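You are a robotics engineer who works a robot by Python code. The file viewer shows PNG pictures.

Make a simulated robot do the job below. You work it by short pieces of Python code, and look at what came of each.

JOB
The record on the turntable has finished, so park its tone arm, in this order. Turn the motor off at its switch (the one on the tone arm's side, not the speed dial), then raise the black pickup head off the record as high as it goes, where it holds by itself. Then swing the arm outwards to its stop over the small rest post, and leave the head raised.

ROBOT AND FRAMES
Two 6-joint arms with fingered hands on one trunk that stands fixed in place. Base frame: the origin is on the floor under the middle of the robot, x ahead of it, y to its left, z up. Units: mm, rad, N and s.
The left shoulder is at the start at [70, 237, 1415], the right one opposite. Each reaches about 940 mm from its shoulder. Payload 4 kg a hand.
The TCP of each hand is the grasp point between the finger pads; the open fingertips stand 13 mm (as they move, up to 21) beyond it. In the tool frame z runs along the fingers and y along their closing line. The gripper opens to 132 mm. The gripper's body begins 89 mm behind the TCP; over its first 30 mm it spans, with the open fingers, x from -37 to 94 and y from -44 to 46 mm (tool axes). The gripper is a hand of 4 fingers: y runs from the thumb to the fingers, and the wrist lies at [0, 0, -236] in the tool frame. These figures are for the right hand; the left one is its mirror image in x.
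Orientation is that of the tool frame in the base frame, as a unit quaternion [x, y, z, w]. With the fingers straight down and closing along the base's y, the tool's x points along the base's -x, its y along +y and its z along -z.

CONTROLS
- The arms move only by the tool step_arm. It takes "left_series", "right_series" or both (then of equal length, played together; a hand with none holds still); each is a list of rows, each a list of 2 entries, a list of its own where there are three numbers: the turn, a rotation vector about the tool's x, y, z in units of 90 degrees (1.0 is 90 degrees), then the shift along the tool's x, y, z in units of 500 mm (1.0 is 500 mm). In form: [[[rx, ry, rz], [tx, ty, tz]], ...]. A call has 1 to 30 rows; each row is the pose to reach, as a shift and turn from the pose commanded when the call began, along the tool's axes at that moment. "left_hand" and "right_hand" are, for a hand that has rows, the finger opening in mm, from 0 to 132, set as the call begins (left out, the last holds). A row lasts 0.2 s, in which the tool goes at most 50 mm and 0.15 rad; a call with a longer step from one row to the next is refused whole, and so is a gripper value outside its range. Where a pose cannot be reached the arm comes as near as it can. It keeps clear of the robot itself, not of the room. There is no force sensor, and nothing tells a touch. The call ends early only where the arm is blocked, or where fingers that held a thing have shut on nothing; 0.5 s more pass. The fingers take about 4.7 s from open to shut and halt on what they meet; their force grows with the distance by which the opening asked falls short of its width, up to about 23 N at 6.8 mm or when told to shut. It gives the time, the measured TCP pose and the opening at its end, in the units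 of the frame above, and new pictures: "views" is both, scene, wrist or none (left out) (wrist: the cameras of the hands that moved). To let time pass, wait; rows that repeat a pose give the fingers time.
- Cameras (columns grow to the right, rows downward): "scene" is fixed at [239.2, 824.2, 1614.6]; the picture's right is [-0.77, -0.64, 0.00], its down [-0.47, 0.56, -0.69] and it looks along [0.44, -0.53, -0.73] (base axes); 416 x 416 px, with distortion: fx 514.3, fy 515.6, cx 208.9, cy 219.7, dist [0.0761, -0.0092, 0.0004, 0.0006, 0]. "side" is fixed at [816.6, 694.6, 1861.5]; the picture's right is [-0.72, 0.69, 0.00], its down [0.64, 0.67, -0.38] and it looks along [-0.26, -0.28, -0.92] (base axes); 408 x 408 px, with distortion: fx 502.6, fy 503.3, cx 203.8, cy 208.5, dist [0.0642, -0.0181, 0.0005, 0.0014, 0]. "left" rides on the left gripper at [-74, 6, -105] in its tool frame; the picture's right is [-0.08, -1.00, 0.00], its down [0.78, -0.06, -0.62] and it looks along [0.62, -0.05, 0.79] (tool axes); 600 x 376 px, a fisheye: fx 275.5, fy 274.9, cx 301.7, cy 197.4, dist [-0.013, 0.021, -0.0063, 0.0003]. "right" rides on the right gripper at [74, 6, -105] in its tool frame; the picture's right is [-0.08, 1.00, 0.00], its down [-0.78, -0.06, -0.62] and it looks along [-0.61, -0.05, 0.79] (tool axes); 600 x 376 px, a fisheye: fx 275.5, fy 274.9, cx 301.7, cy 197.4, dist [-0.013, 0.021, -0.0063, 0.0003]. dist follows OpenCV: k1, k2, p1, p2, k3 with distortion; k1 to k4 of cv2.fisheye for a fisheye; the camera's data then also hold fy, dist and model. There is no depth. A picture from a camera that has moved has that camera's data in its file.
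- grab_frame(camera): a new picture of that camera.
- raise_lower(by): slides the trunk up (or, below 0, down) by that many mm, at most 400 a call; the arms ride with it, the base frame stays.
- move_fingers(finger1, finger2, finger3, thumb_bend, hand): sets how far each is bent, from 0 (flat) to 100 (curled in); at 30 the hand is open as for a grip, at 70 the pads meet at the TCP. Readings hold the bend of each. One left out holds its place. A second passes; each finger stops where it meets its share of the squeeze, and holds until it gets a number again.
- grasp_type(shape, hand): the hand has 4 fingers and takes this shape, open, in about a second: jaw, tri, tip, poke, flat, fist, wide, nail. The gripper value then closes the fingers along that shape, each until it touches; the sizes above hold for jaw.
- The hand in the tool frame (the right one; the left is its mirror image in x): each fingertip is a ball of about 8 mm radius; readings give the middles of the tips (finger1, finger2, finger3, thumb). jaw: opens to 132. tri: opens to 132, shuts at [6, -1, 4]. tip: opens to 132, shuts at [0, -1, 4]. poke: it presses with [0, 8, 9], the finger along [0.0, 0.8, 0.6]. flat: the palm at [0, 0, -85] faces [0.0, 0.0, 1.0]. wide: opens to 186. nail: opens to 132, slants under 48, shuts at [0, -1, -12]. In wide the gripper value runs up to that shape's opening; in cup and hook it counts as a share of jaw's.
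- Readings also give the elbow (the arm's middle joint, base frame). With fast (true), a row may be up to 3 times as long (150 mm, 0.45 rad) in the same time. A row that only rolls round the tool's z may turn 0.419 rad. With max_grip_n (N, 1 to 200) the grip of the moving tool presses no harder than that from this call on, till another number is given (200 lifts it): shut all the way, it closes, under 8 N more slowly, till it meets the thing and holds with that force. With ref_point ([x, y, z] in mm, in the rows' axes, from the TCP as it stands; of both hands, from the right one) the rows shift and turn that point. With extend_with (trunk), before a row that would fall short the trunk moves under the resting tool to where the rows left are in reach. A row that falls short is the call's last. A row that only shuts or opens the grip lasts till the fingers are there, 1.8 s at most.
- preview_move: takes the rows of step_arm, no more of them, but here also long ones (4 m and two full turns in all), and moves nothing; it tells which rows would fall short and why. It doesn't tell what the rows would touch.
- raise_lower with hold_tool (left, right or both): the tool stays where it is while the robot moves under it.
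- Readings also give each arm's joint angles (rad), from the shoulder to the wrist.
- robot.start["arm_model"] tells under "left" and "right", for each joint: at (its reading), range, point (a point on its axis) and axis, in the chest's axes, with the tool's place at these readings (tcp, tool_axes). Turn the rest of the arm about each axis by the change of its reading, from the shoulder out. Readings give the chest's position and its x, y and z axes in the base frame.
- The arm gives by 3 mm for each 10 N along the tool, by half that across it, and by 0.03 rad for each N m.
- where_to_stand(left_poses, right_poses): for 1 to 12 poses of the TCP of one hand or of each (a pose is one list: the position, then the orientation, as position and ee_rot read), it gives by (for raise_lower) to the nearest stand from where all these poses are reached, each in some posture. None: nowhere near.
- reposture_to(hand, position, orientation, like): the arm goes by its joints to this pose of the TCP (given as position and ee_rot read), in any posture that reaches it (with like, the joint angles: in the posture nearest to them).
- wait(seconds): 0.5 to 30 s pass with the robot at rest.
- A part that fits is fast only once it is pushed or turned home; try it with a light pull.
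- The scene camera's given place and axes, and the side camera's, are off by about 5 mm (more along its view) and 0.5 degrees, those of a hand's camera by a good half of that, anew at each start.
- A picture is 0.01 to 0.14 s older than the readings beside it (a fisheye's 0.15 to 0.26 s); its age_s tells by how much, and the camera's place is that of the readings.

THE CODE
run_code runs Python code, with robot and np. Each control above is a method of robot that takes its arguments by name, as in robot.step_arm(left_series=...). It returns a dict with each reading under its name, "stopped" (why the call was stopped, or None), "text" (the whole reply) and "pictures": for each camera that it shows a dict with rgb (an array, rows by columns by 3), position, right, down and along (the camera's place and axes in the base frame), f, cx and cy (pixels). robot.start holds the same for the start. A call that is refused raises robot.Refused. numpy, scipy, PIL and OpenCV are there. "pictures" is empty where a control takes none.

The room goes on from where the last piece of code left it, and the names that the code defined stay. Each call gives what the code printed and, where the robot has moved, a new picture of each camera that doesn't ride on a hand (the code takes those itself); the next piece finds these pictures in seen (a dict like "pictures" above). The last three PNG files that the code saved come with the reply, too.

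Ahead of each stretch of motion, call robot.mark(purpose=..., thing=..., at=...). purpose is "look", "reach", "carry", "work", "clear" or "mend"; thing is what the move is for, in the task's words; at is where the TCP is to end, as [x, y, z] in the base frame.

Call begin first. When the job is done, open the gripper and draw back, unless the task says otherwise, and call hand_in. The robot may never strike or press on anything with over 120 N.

Request:
begin()

```text
The code runs in /workdir/runs/start0.
t: 0.0
left_position: [699.2, 236.3, 1074.1]
left_ee_rot: [0.0, 1.0, 0.0, 0.0]
left_grip_width: 131.8
left_shape: jaw
left_bend: [30.0, 30.0, 30.0, 30.0]
left_fingertips: [[-22.9, 73.4, 5.2], [0.1, 73.8, 4.9], [22.6, 73.4, 5.7], [0.9, -75.3, 4.6]]
left_joint angles: [0.895, 0.0, 0.0, 1.049, 0.0, -1.944, 1.571]
left_elbow: [369.2, 234.9, 1215.6]
right_position: [661.0, -451.2, 1111.1]
right_ee_rot: [0.0, 1.0, 0.0, 0.0]
right_grip_width: 132.0
right_shape: jaw
right_bend: [30.0, 30.0, 30.0, 30.0]
right_fingertips: [[23.0, 73.7, 5.6], [0.2, 74.1, 5.2], [-23.0, 74.0, 4.6], [-0.3, -75.3, 4.4]]
right_joint angles: [0.894, 0.407, 0.0, 1.082, 0.276, -2.0, -1.775]
right_elbow: [346.8, -379.4, 1233.6]
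trunk travel left (down, up): [-898.0, 42.0]
chest position: [1.1, -0.2, 1414.5]
chest axes: [[1.0, 0.0, -0.0004], [0.0, 1.0, 0.0], [0.0004, 0.0, 1.0]]
at 0 s; pictures: scene, side
```

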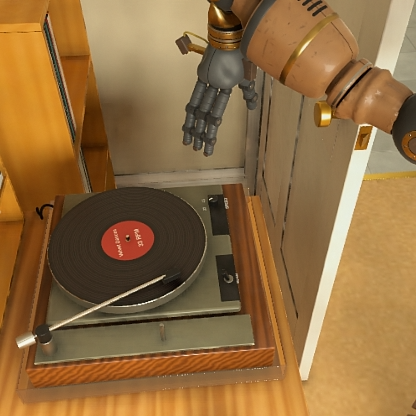

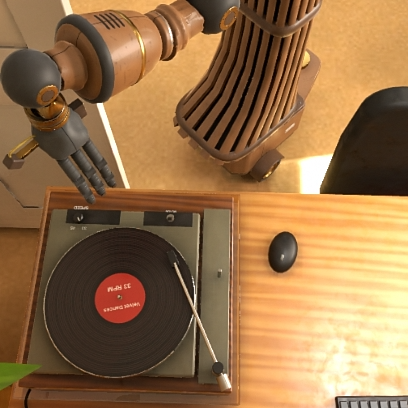

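```python
from PIL import Image
import cv2, json
print(robot.start.keys())
P=robot.start['pictures']
for k,v in P.items():
    print(k,{a:b for a,b in v.items() if a!='rgb'})
def up(rgb,name,box=None,s=3):
    im=Image.fromarray(rgb)
    if box: im=im.crop(box)
    im=im.resize((int(im.width*s),int(im.height*s)),Image.LANCZOS)
    im.save(name)
up(P['scene']['rgb'],'a.png',(0,160,320,416),4)
up(P['side']['rgb'],'b.png',(0,170,280,408),4)
r=robot.grab_frame(camera='left')
print({a:b for a,b in r['pictures']['left'].items() if a!='rgb'})
L0=r['pictures']['left']
up(L0['rgb'],'c.png',None,2)
print(robot.start['arm_model'])
```

```text
dict_keys(['stopped', 'text', 't', 'left_position', 'left_ee_rot', 'left_grip_width', 'left_shape', 'left_bend', 'left_fingertips', 'left_joint angles', 'left_elbow', 'right_position', 'right_ee_rot', 'right_grip_width', 'right_shape', 'right_bend', 'right_fingertips', 'right_joint angles', 'right_elbow', 'trunk travel left (down, up)', 'chest position', 'chest axes', 'pictures', 'arm_model'])
scene {'position': array([ 239.2,  824.2, 1614.6]), 'right': array([-0.7665, -0.6422,  0.    ]), 'down': array([-0.4668,  0.5572, -0.6867]), 'along': array([ 0.441 , -0.5264, -0.7269]), 'f': 514.3, 'cx': 208.9, 'cy': 219.7, 'fy': 515.6, 'dist': array([ 0.0761, -0.0092,  0.0004,  0.0006,  0.    ]), 'model': 'radial', 'age_s': 0.089}
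right {'position': array([ 587.7, -446.7, 1215.5]), 'right': array([7.800e-02, 9.969e-01, 9.000e-04]), 'down': array([ 0.7839, -0.0619,  0.6177]), 'along': array([ 0.6159, -0.0475, -0.7864]), 'f': 275.5, 'cx': 301.7, 'cy': 197.4, 'fy': 274.9, 'dist': array([-0.013 ,  0.021 , -0.0063,  0.0003]), 'model': 'fisheye', 'age_s': 0.219}
left {'position': array([ 772.9,  243. , 1179. ]), 'right': array([ 7.69e-02, -9.97e-01, -2.00e-04]), 'down': array([-0.7844, -0.0607,  0.6173]), 'along': array([-0.6154, -0.0473, -0.7868]), 'f': 275.5, 'cx': 301.7, 'cy': 197.4, 'fy': 274.9, 'dist': array([-0.013 ,  0.021 , -0.0063,  0.0003]), 'model': 'fisheye', 'age_s': 0.207}
side {'position': array([ 816.6,  694.6, 1861.5]), 'right': array([-0.7228,  0.691 ,  0.    ]), 'down': array([ 0.639 ,  0.6684, -0.3806]), 'along': array([-0.263 , -0.2751, -0.9247]), 'f': 502.6, 'cx': 203.8, 'cy': 208.5, 'fy': 503.3, 'dist': array([ 0.0642, -0.0181,  0.0005,  0.0014,  0.    ]), 'model': 'radial', 'age_s': 0.091}
{'position': array([ 772.9,  243. , 1179. ]), 'right': array([ 7.69e-02, -9.97e-01, -3.00e-04]), 'down': array([-0.7844, -0.0607,  0.6173]), 'along': array([-0.6155, -0.0473, -0.7868]), 'f': 275.5, 'cx': 301.7, 'cy': 197.4, 'fy': 274.9, 'dist': array([-0.013 ,  0.021 , -0.0063,  0.0003]), 'model': 'fisheye', 'age_s': 0.218}
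{'left': {'at': [0.89535, 0.0, 0.0, 1.04964, 0.0, -1.94499, 1.5708], 'range': [[-1.15192, 2.96706], [-0.40143, 2.56563], [0.0, 0.0], [0.03491, 2.51327], [-2.86234, 2.86234], [-2.00713, 2.00713], [-3.00197, 3.00197]], 'point': [[69.4, 163.8, 0.3], [69.4, 236.8, 0.3], [153.4, 236.8, -66.9], [368.8, 236.8, -199.3], [482.0, 236.8, -188.4], [698.1, 236.8, -103.4], [698.2, 236.8, -158.4]], 'axis': [[0.0, -1.0, 0.0], [0.6249, 0.0, 0.7807], [0.0, 0.0, 0.0], [0.0001, -1.0, 0.0], [-0.9307, -0.0001, -0.3659], [0.0001, -1.0, 0.0], [-0.0004, 0.0, 1.0]], 'slides': [False, False, False, False, False, False, False], 'tcp': [698.2, 236.8, -339.7], 'tool_axes': [[-1.0, -0.0001, -0.0004], [-0.0001, 1.0, 0.0], [0.0004, 0.0, -1.0]]}, 'right': {'at': [0.89308, 0.40596, 0.0, 1.08141, 0.27629, -2.00067, -1.7757], 'range': [[-1.15192, 2.96706], [-0.40143, 2.56563], [0.0, 0.0], [0.03491, 2.51327], [-2.86234, 2.86234], [-2.00713, 2.00713], [-3.00197, 3.00197]], 'point': [[69.4, -163.7, 0.3], [69.4, -236.7, 0.3], [146.4, -279.1, -61.6], [345.6, -378.2, -181.7], [453.4, -409.4, -163.4], [660.1, -452.5, -66.5], [660.1, -452.5, -121.5]], 'axis': [[0.0, -1.0, 0.0], [-0.6267, 0.0, -0.7793], [0.0, 0.0, 0.0], [-0.3078, -0.9187, 0.2475], [0.8896, -0.1856, 0.4172], [-0.2041, -0.979, -0.0004], [0.0006, 0.0002, -1.0]], 'slides': [False, False, False, False, False, False, False], 'tcp': [660.2, -452.5, -302.8], 'tool_axes': [[-1.0, 0.0007, -0.0006], [0.0007, 1.0, 0.0002], [0.0006, 0.0002, -1.0]]}}
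at 2 s; pictures: a.png, b.png, c.png
```

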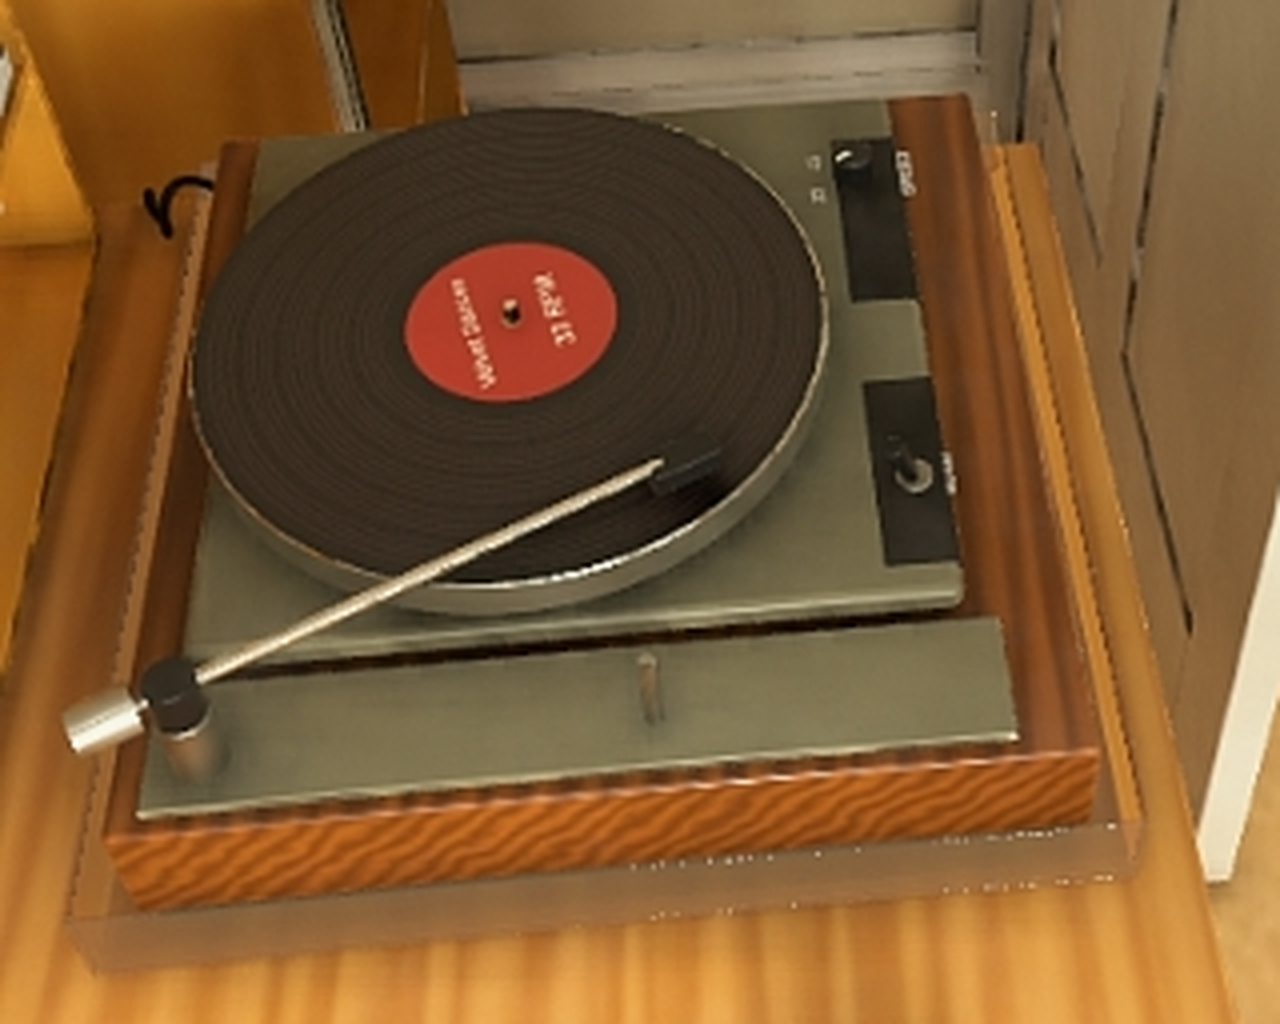

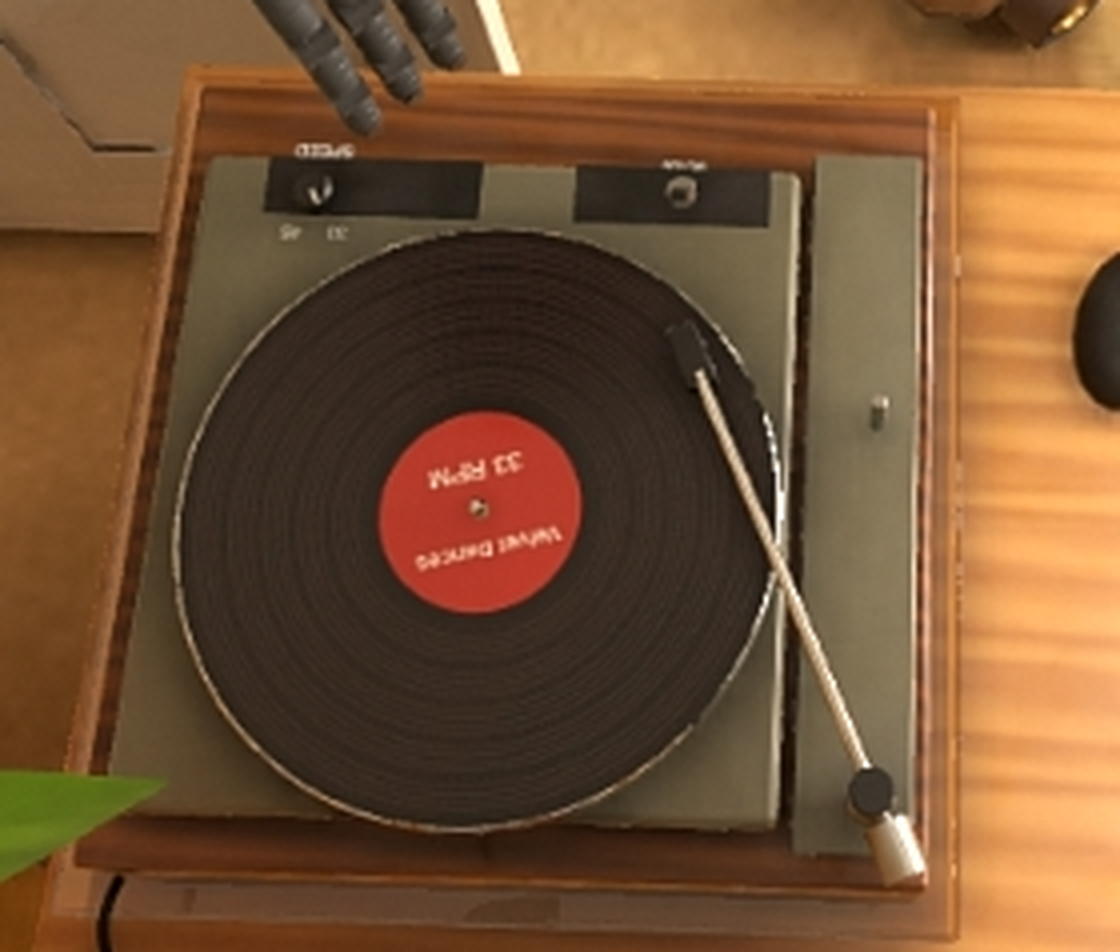

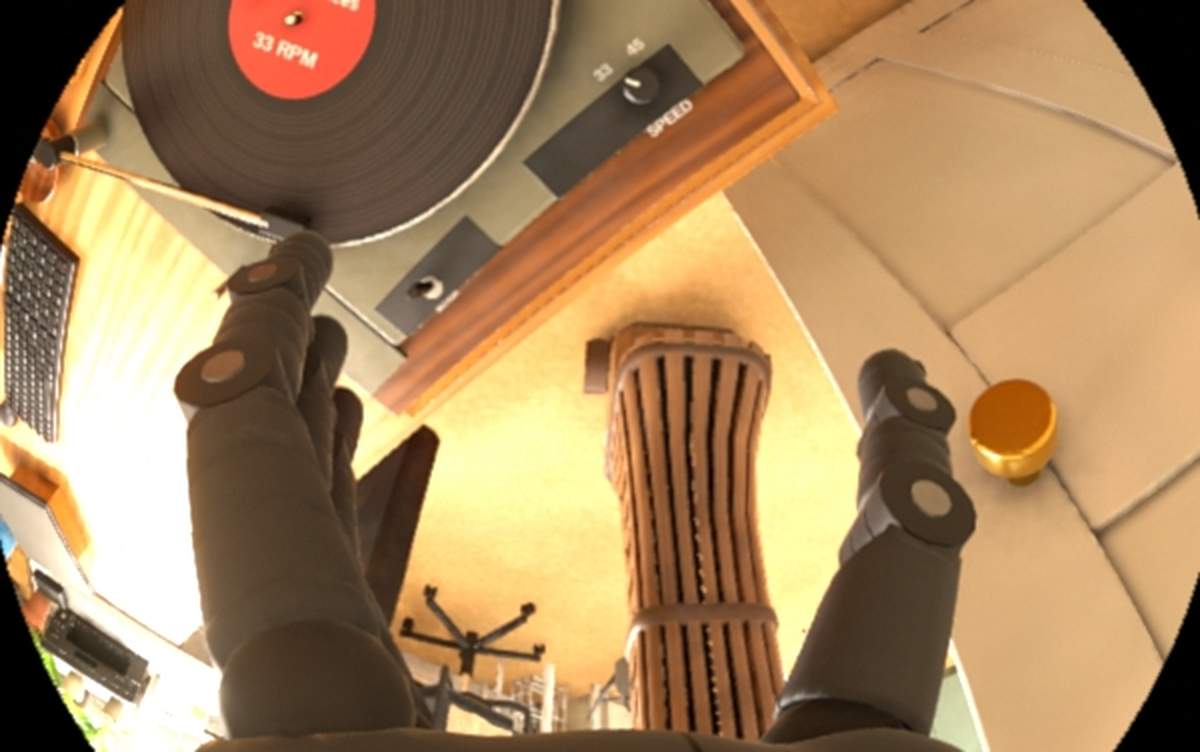

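```python
from scipy.spatial.transform import Rotation as Rot
from scipy.optimize import least_squares
np.set_printoptions(precision=2,suppress=True,linewidth=150)
def KD(c):
    return np.array([[c['f'],0,c['cx']],[0,c['fy'],c['cy']],[0,0,1.]]),np.array(c['dist'],float)
def Rc(c): return np.array([c['right'],c['down'],c['along']],float)
def ray(c,uv):
    K,D=KD(c); p=np.array([[uv]],float)
    if c['model']=='fisheye': n=cv2.fisheye.undistortPoints(p,K,D)[0,0]
    else: n=cv2.undistortPoints(p,K,D)[0,0]
    d=Rc(c).T@np.array([n[0],n[1],1.]); return np.array(c['position'],float),d/np.linalg.norm(d)
def proj(c,X):
    X=np.atleast_2d(np.array(X,float)); K,D=KD(c)
    q=(X-np.array(c['position']))@Rc(c).T
    if c['model']=='fisheye':
        r=np.hypot(q[:,0],q[:,1]); th=np.arctan2(r,q[:,2])
        td=th*(1+D[0]*th**2+D[1]*th**4+D[2]*th**6+D[3]*th**8)
        s=td/np.maximum(r,1e-9)
        return np.c_[K[0,0]*q[:,0]*s+K[0,2],K[1,1]*q[:,1]*s+K[1,2]]
    return cv2.projectPoints(q.reshape(-1,1,3),np.zeros(3),np.zeros(3),K,D)[0].reshape(-1,2)
def tri(obs):
    A=np.zeros((3,3));b=np.zeros(3)
    for c,uv in obs:
        o,d=ray(c,uv); M=np.eye(3)-np.outer(d,d); A+=M;b+=M@o
    X=np.linalg.solve(A,b)
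    return X,[ (proj(c,X)[0]-np.array(uv)).round(1).tolist() for c,uv in obs]
def onz(c,uv,z):
    o,d=ray(c,uv); return o+d*(z-o[2])/d[2]
def zoom(rgb,name,cen,half,s,grid=10,gamma=1.0):
    x0,y0=int(cen[0]-half),int(cen[1]-half)
    im=Image.fromarray(rgb).crop((x0,y0,x0+2*half,y0+2*half))
    a=np.array(im).astype(float)/255
    a=(a**gamma*255).astype(np.uint8)
    a=cv2.resize(a,None,fx=s,fy=s,interpolation=cv2.INTER_CUBIC)
    if grid:
        for x in range((x0//grid+1)*grid,x0+2*half,grid):
            X=int((x-x0+.5)*s); cv2.line(a,(X,0),(X,10),(0,255,255),1); cv2.putText(a,str(x),(X-12,24),0,.4,(0,255,255),1)
            for y in range((y0//grid+1)*grid,y0+2*half,grid):
                Y=int((y-y0+.5)*s); cv2.circle(a,(X,Y),1,(0,255,255),-1)
        for y in range((y0//grid+1)*grid,y0+2*half,grid):
            Y=int((y-y0+.5)*s); cv2.line(a,(0,Y),(10,Y),(0,255,255),1); cv2.putText(a,str(y),(12,Y+4),0,.4,(0,255,255),1)
    if name: Image.fromarray(a).save(name)
    return a
def avg(cam,n=8):
    fr=[robot.grab_frame(camera=cam)['pictures'][cam] for i in range(n)]
    c=dict(fr[-1]); c['rgb']=np.mean([f['rgb'].astype(float) for f in fr],0).round().astype(np.uint8); return c
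S0=avg('scene');D0=avg('side');L0=avg('left')
a=np.hstack([zoom(S0['rgb'],None,(228,277),20,14,gamma=.6),zoom(D0['rgb'],None,(170,217),20,14,gamma=.6),zoom(L0['rgb'],None,(214,144),20,14,gamma=.8)])
Image.fromarray(a).save('a.png')
a=np.hstack([zoom(S0['rgb'],None,(172,277),20,14,gamma=.5),zoom(D0['rgb'],None,(172,258),20,14,gamma=.5),zoom(L0['rgb'],None,(135,112),28,10,gamma=.7)])
Image.fromarray(a).save('b.png')
a=np.vstack([np.hstack([zoom(S0['rgb'],None,(40,340),28,10,gamma=.8),zoom(D0['rgb'],None,(218,372),28,10,gamma=.8)]),np.hstack([zoom(S0['rgb'],None,(162,332),20,14,gamma=.8),zoom(D0['rgb'],None,(220,273),20,14,gamma=.8)])])
Image.fromarray(a).save('c.png')
```

```text
at 9 s; pictures: a.png, b.png, c.png
```

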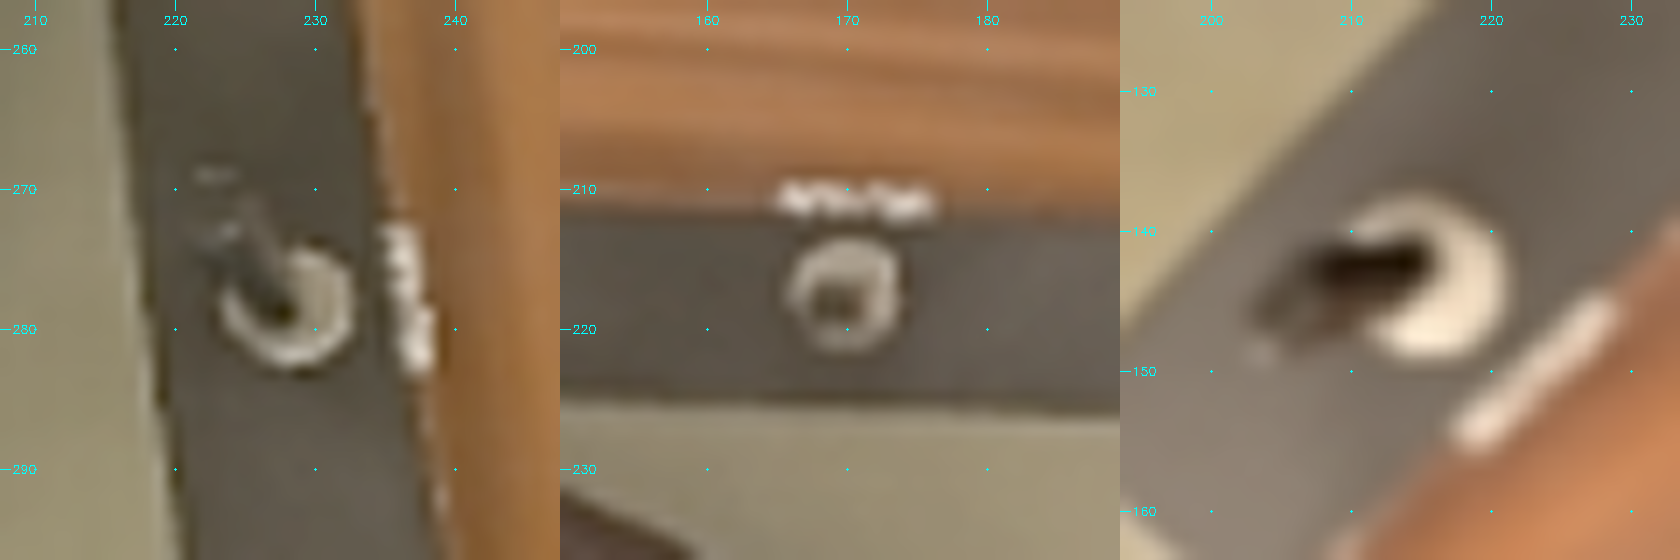

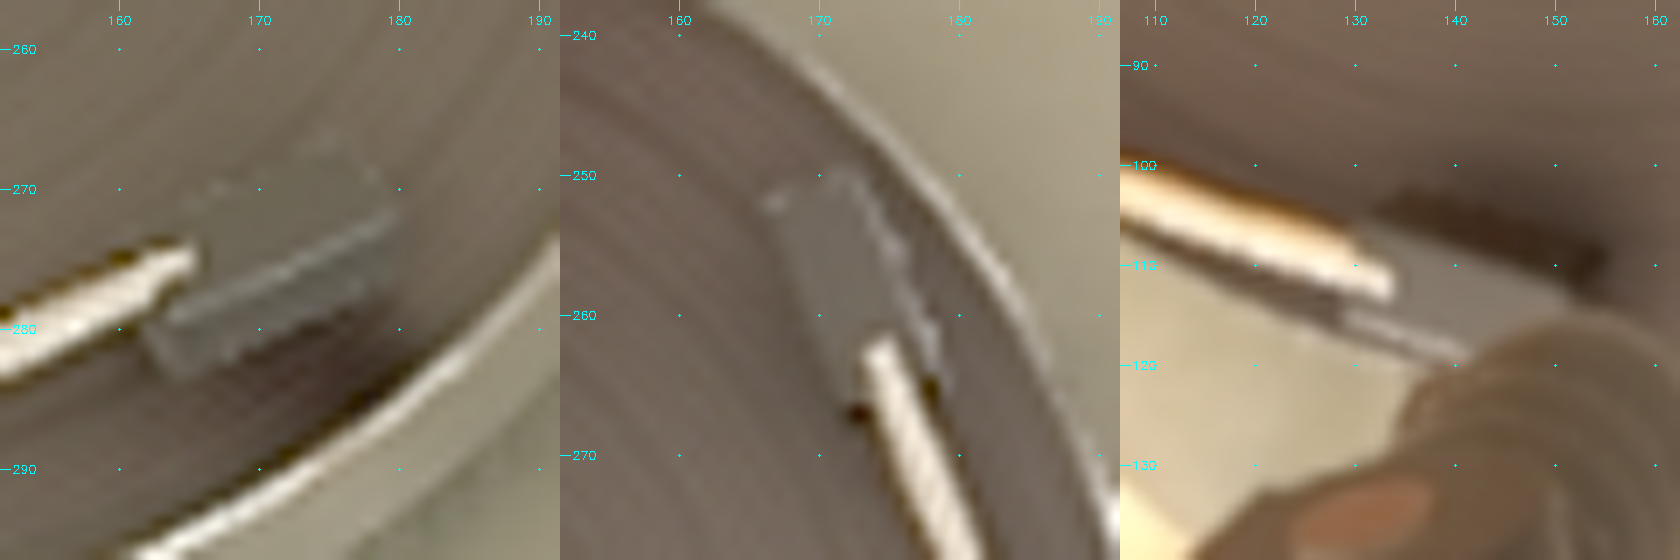

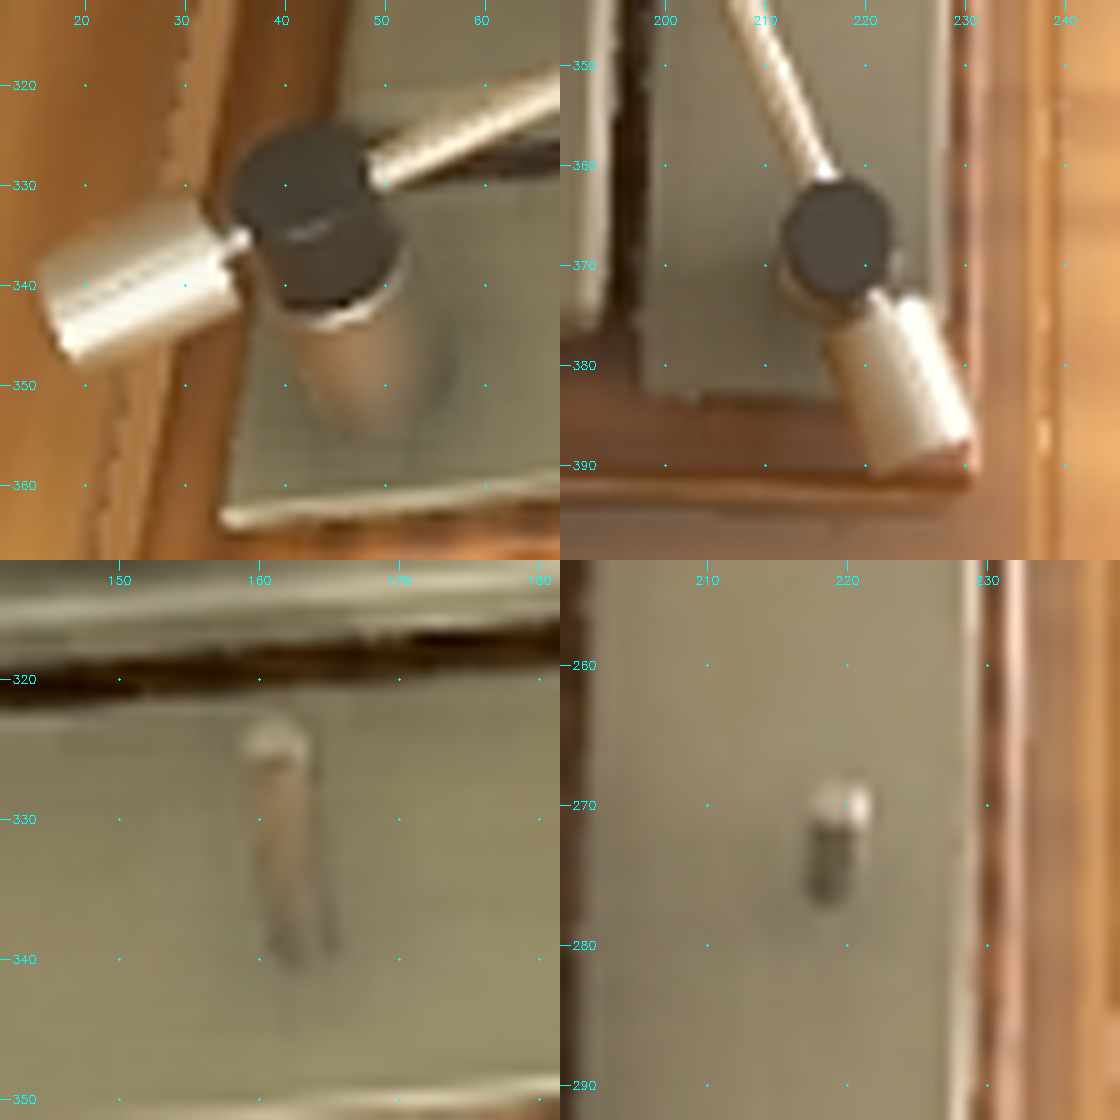

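```python
pts={
'swbase':[(S0,(228.2,278.3)),(D0,(169.7,217.4)),(L0,(215.3,143.2))],
'swtip':[(S0,(223,270.5)),(D0,(169,219)),(L0,(205.5,146.5))],
'tubeend':[(S0,(165.3,274.8)),(D0,(174.3,262)),(L0,(133.5,112))],
'pivtop':[(S0,(42,329.5)),(D0,(217.3,366.7))],
'posttop':[(S0,(161,324.5)),(D0,(219.6,270))],
'postbot':[(S0,(163,339)),(D0,(218.6,275.7))],
'headFR':[(S0,(179.6,271.5)),(D0,(172,249.8))],
'headFL':[(S0,(175.5,266.3)),(D0,(166.2,252))],
}
for k,v in pts.items():
    print(k,*tri(v), tri(v[:2])[0])
zoom(S0['rgb'],'a.png',(160,280),130,5,grid=20,gamma=.7)
zoom(D0['rgb'],'b.png',(130,295),112,6,grid=20,gamma=.7)
zoom(L0['rgb'],'c.png',(250,110),110,6,grid=20,gamma=.8)
```

```text
swbase [590.9  352.17 832.18] [[-1.5, -0.1], [0.7, -0.4], [1.5, 0.4]] [590.98 348.89 827.13]
swtip [598.66 359.91 855.9 ] [[-1.9, 0.3], [0.5, -1.3], [1.1, -0.2]] [599.15 357.16 851.17]
tubeend [660.31 446.78 881.05] [[-1.5, -0.6], [0.7, -0.1], [1.7, 0.7]] [660.36 444.07 875.9 ]
pivtop [738.79 650.59 874.73] [[0.9, -0.5], [0.4, 0.7]] [738.79 650.59 874.73]
posttop [602.51 517.03 861.55] [[-0.3, 0.2], [-0.1, -0.3]] [602.51 517.03 861.55]
postbot [602.66 516.18 813.89] [[-0.2, 0.2], [-0.1, -0.2]] [602.66 516.18 813.89]
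headFR [646.19 421.54 874.94] [[-0.3, 0.2], [-0.1, -0.3]] [646.19 421.54 874.94]
headFL [658.54 418.06 877.12] [[0.0, -0.0], [0.0, 0.0]] [658.54 418.06 877.12]
at 9 s; pictures: a.png, b.png, c.png
```

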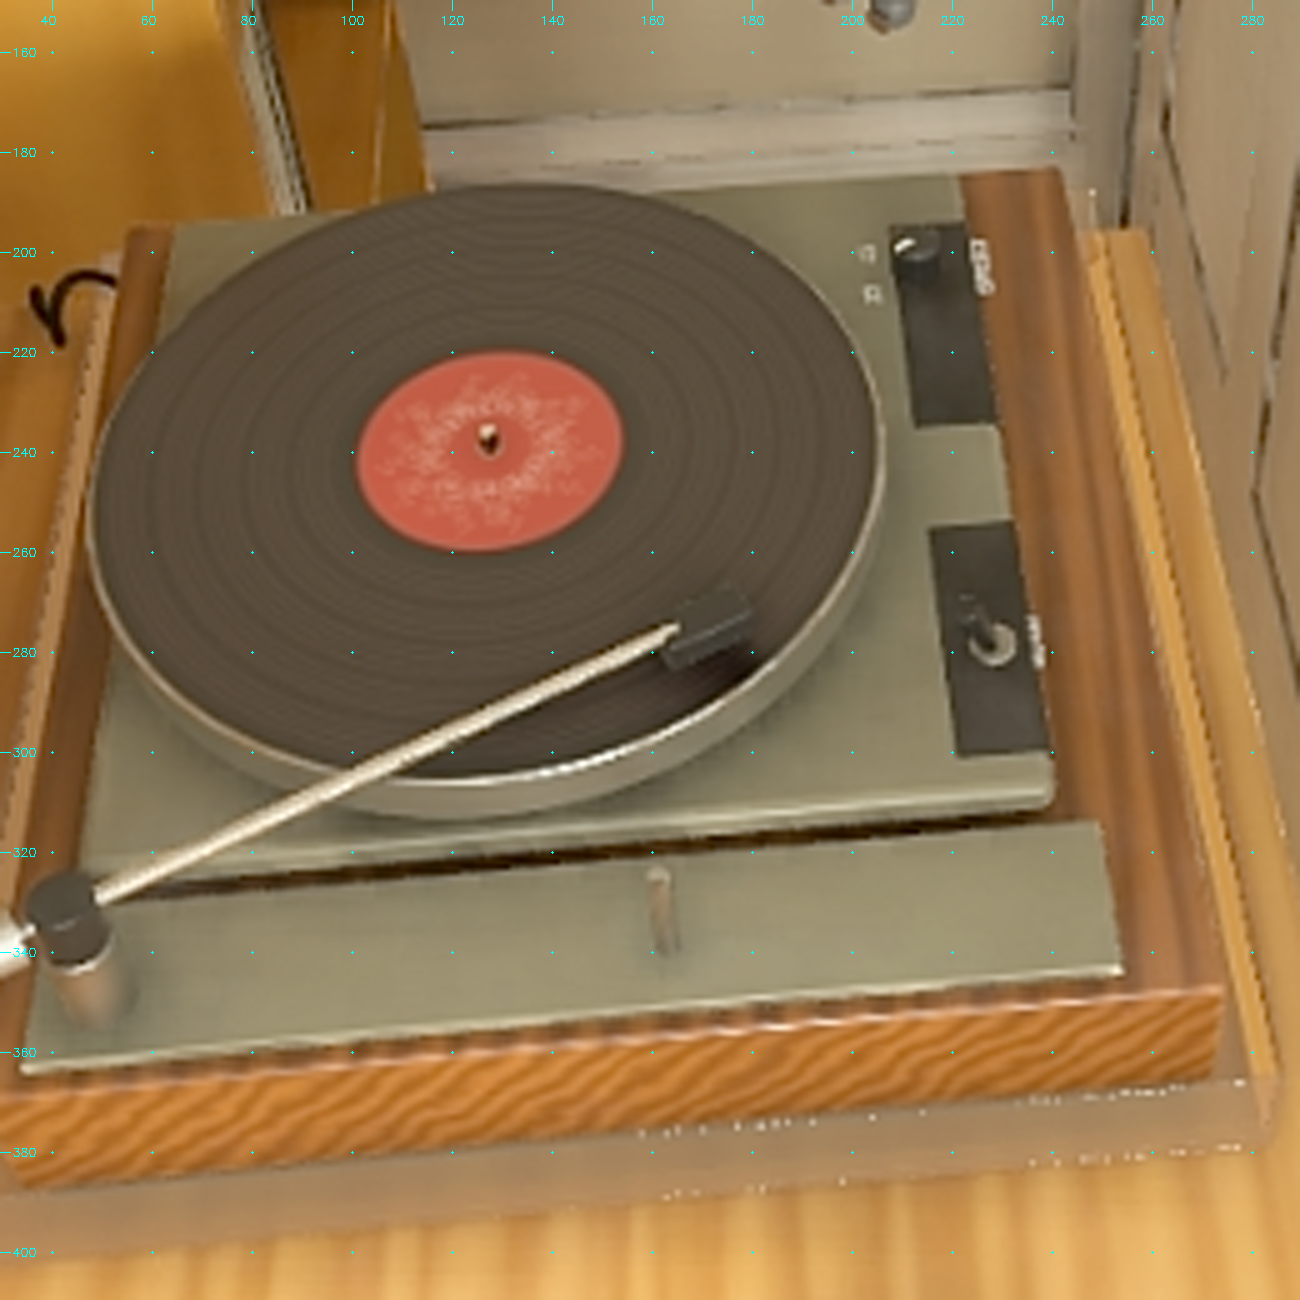

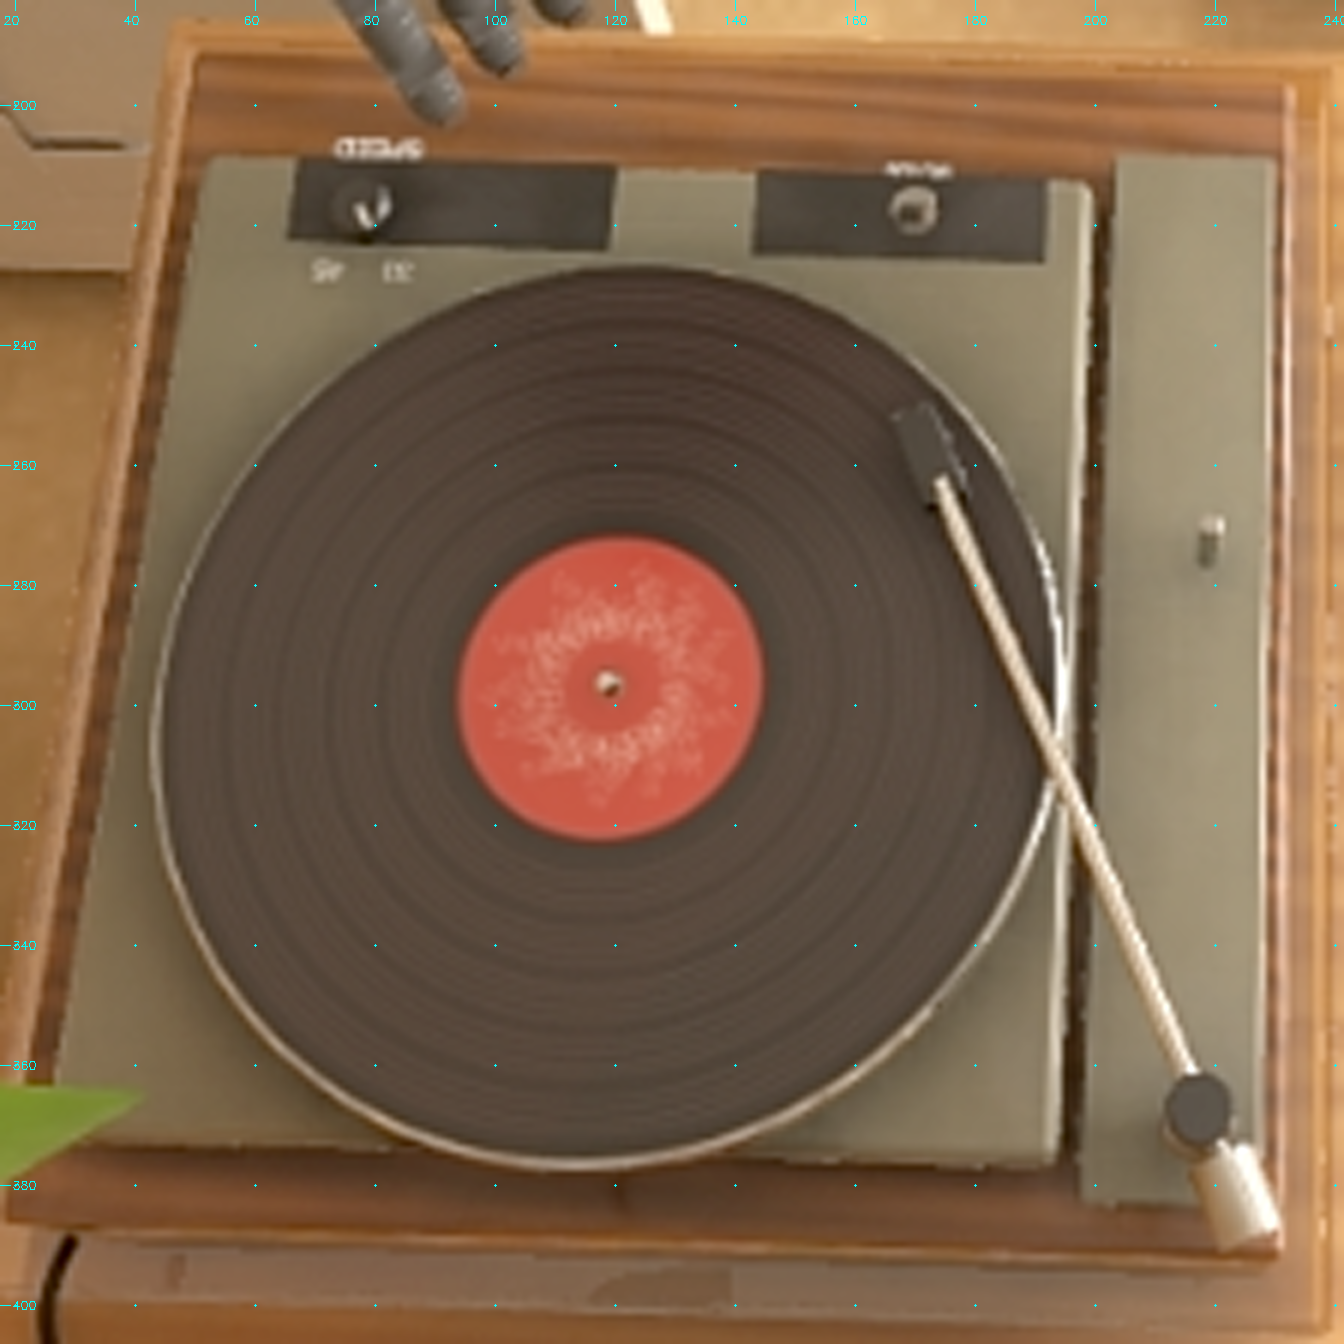

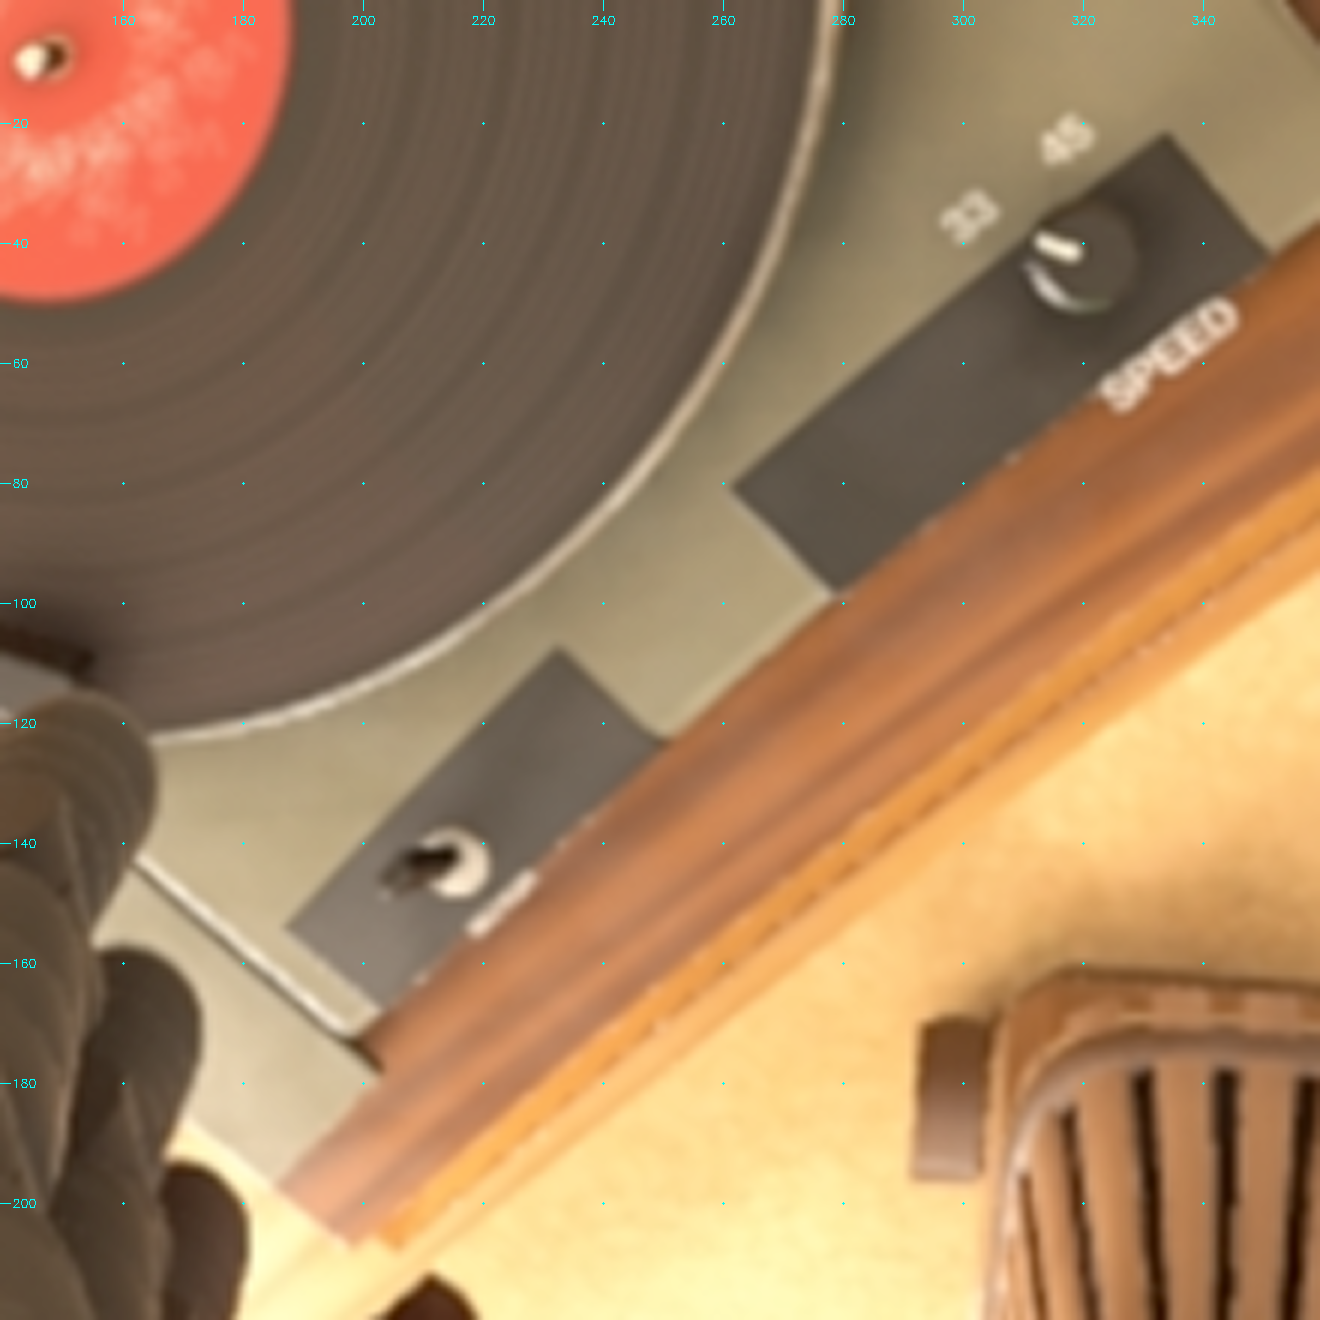

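```python
st=robot.start
def tips(r):
    R=Rot.from_quat(r['left_ee_rot']).as_matrix()
    return np.array(r['left_position'])+np.array(r['left_fingertips'])@R.T
T0=tips(st);print(T0)
def overlay(c,cen,half,s,balls=(),pts=(),name=None,gamma=.7,grid=10):
    a=zoom(c['rgb'],None,cen,half,s,gamma=gamma,grid=grid)
    x0,y0=int(cen[0]-half),int(cen[1]-half)
    for X,rad in balls:
        X=np.array(X,float);d=X-c['position'];d/=np.linalg.norm(d)
        u=np.cross(d,[0.3,0.2,1]);u/=np.linalg.norm(u);v=np.cross(d,u)
        t=np.linspace(0,2*np.pi,24,endpoint=False)
        q=proj(c,X+rad*(np.outer(np.cos(t),u)+np.outer(np.sin(t),v)))
        for p in q: cv2.circle(a,(int((p[0]-x0+.5)*s),int((p[1]-y0+.5)*s)),1,(255,0,0),-1)
    for X in pts:
        p=proj(c,X)[0]; cv2.circle(a,(int((p[0]-x0+.5)*s),int((p[1]-y0+.5)*s)),2,(0,255,0),-1)
    if name: Image.fromarray(a).save(name)
    return a
B=[(t,8) for t in T0]
overlay(S0,(220,120),45,12,B,name='a.png');overlay(D0,(90,175),35,14,B,name='b.png');overlay(L0,(300,180),180,4,B,name='c.png',grid=20)
print(proj(S0,T0),proj(D0,T0),proj(L0,T0))
```

```text
[[ 722.1  309.7 1068.9]
 [ 699.1  310.1 1069.2]
 [ 676.6  309.7 1068.4]
 [ 698.3  161.  1069.5]]
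[[185.66 139.12]
 [195.67 144.55]
 [206.   150.26]
 [249.24 105.27]] [[ 88.5  199.17]
 [ 99.09 190.79]
 [109.12 182.68]
 [ 46.53 135.75]] [[153.37 129.75]
 [160.97 170.37]
 [170.71 203.09]
 [441.89 189.86]]
at 9 s; pictures: a.png, b.png, c.png
```

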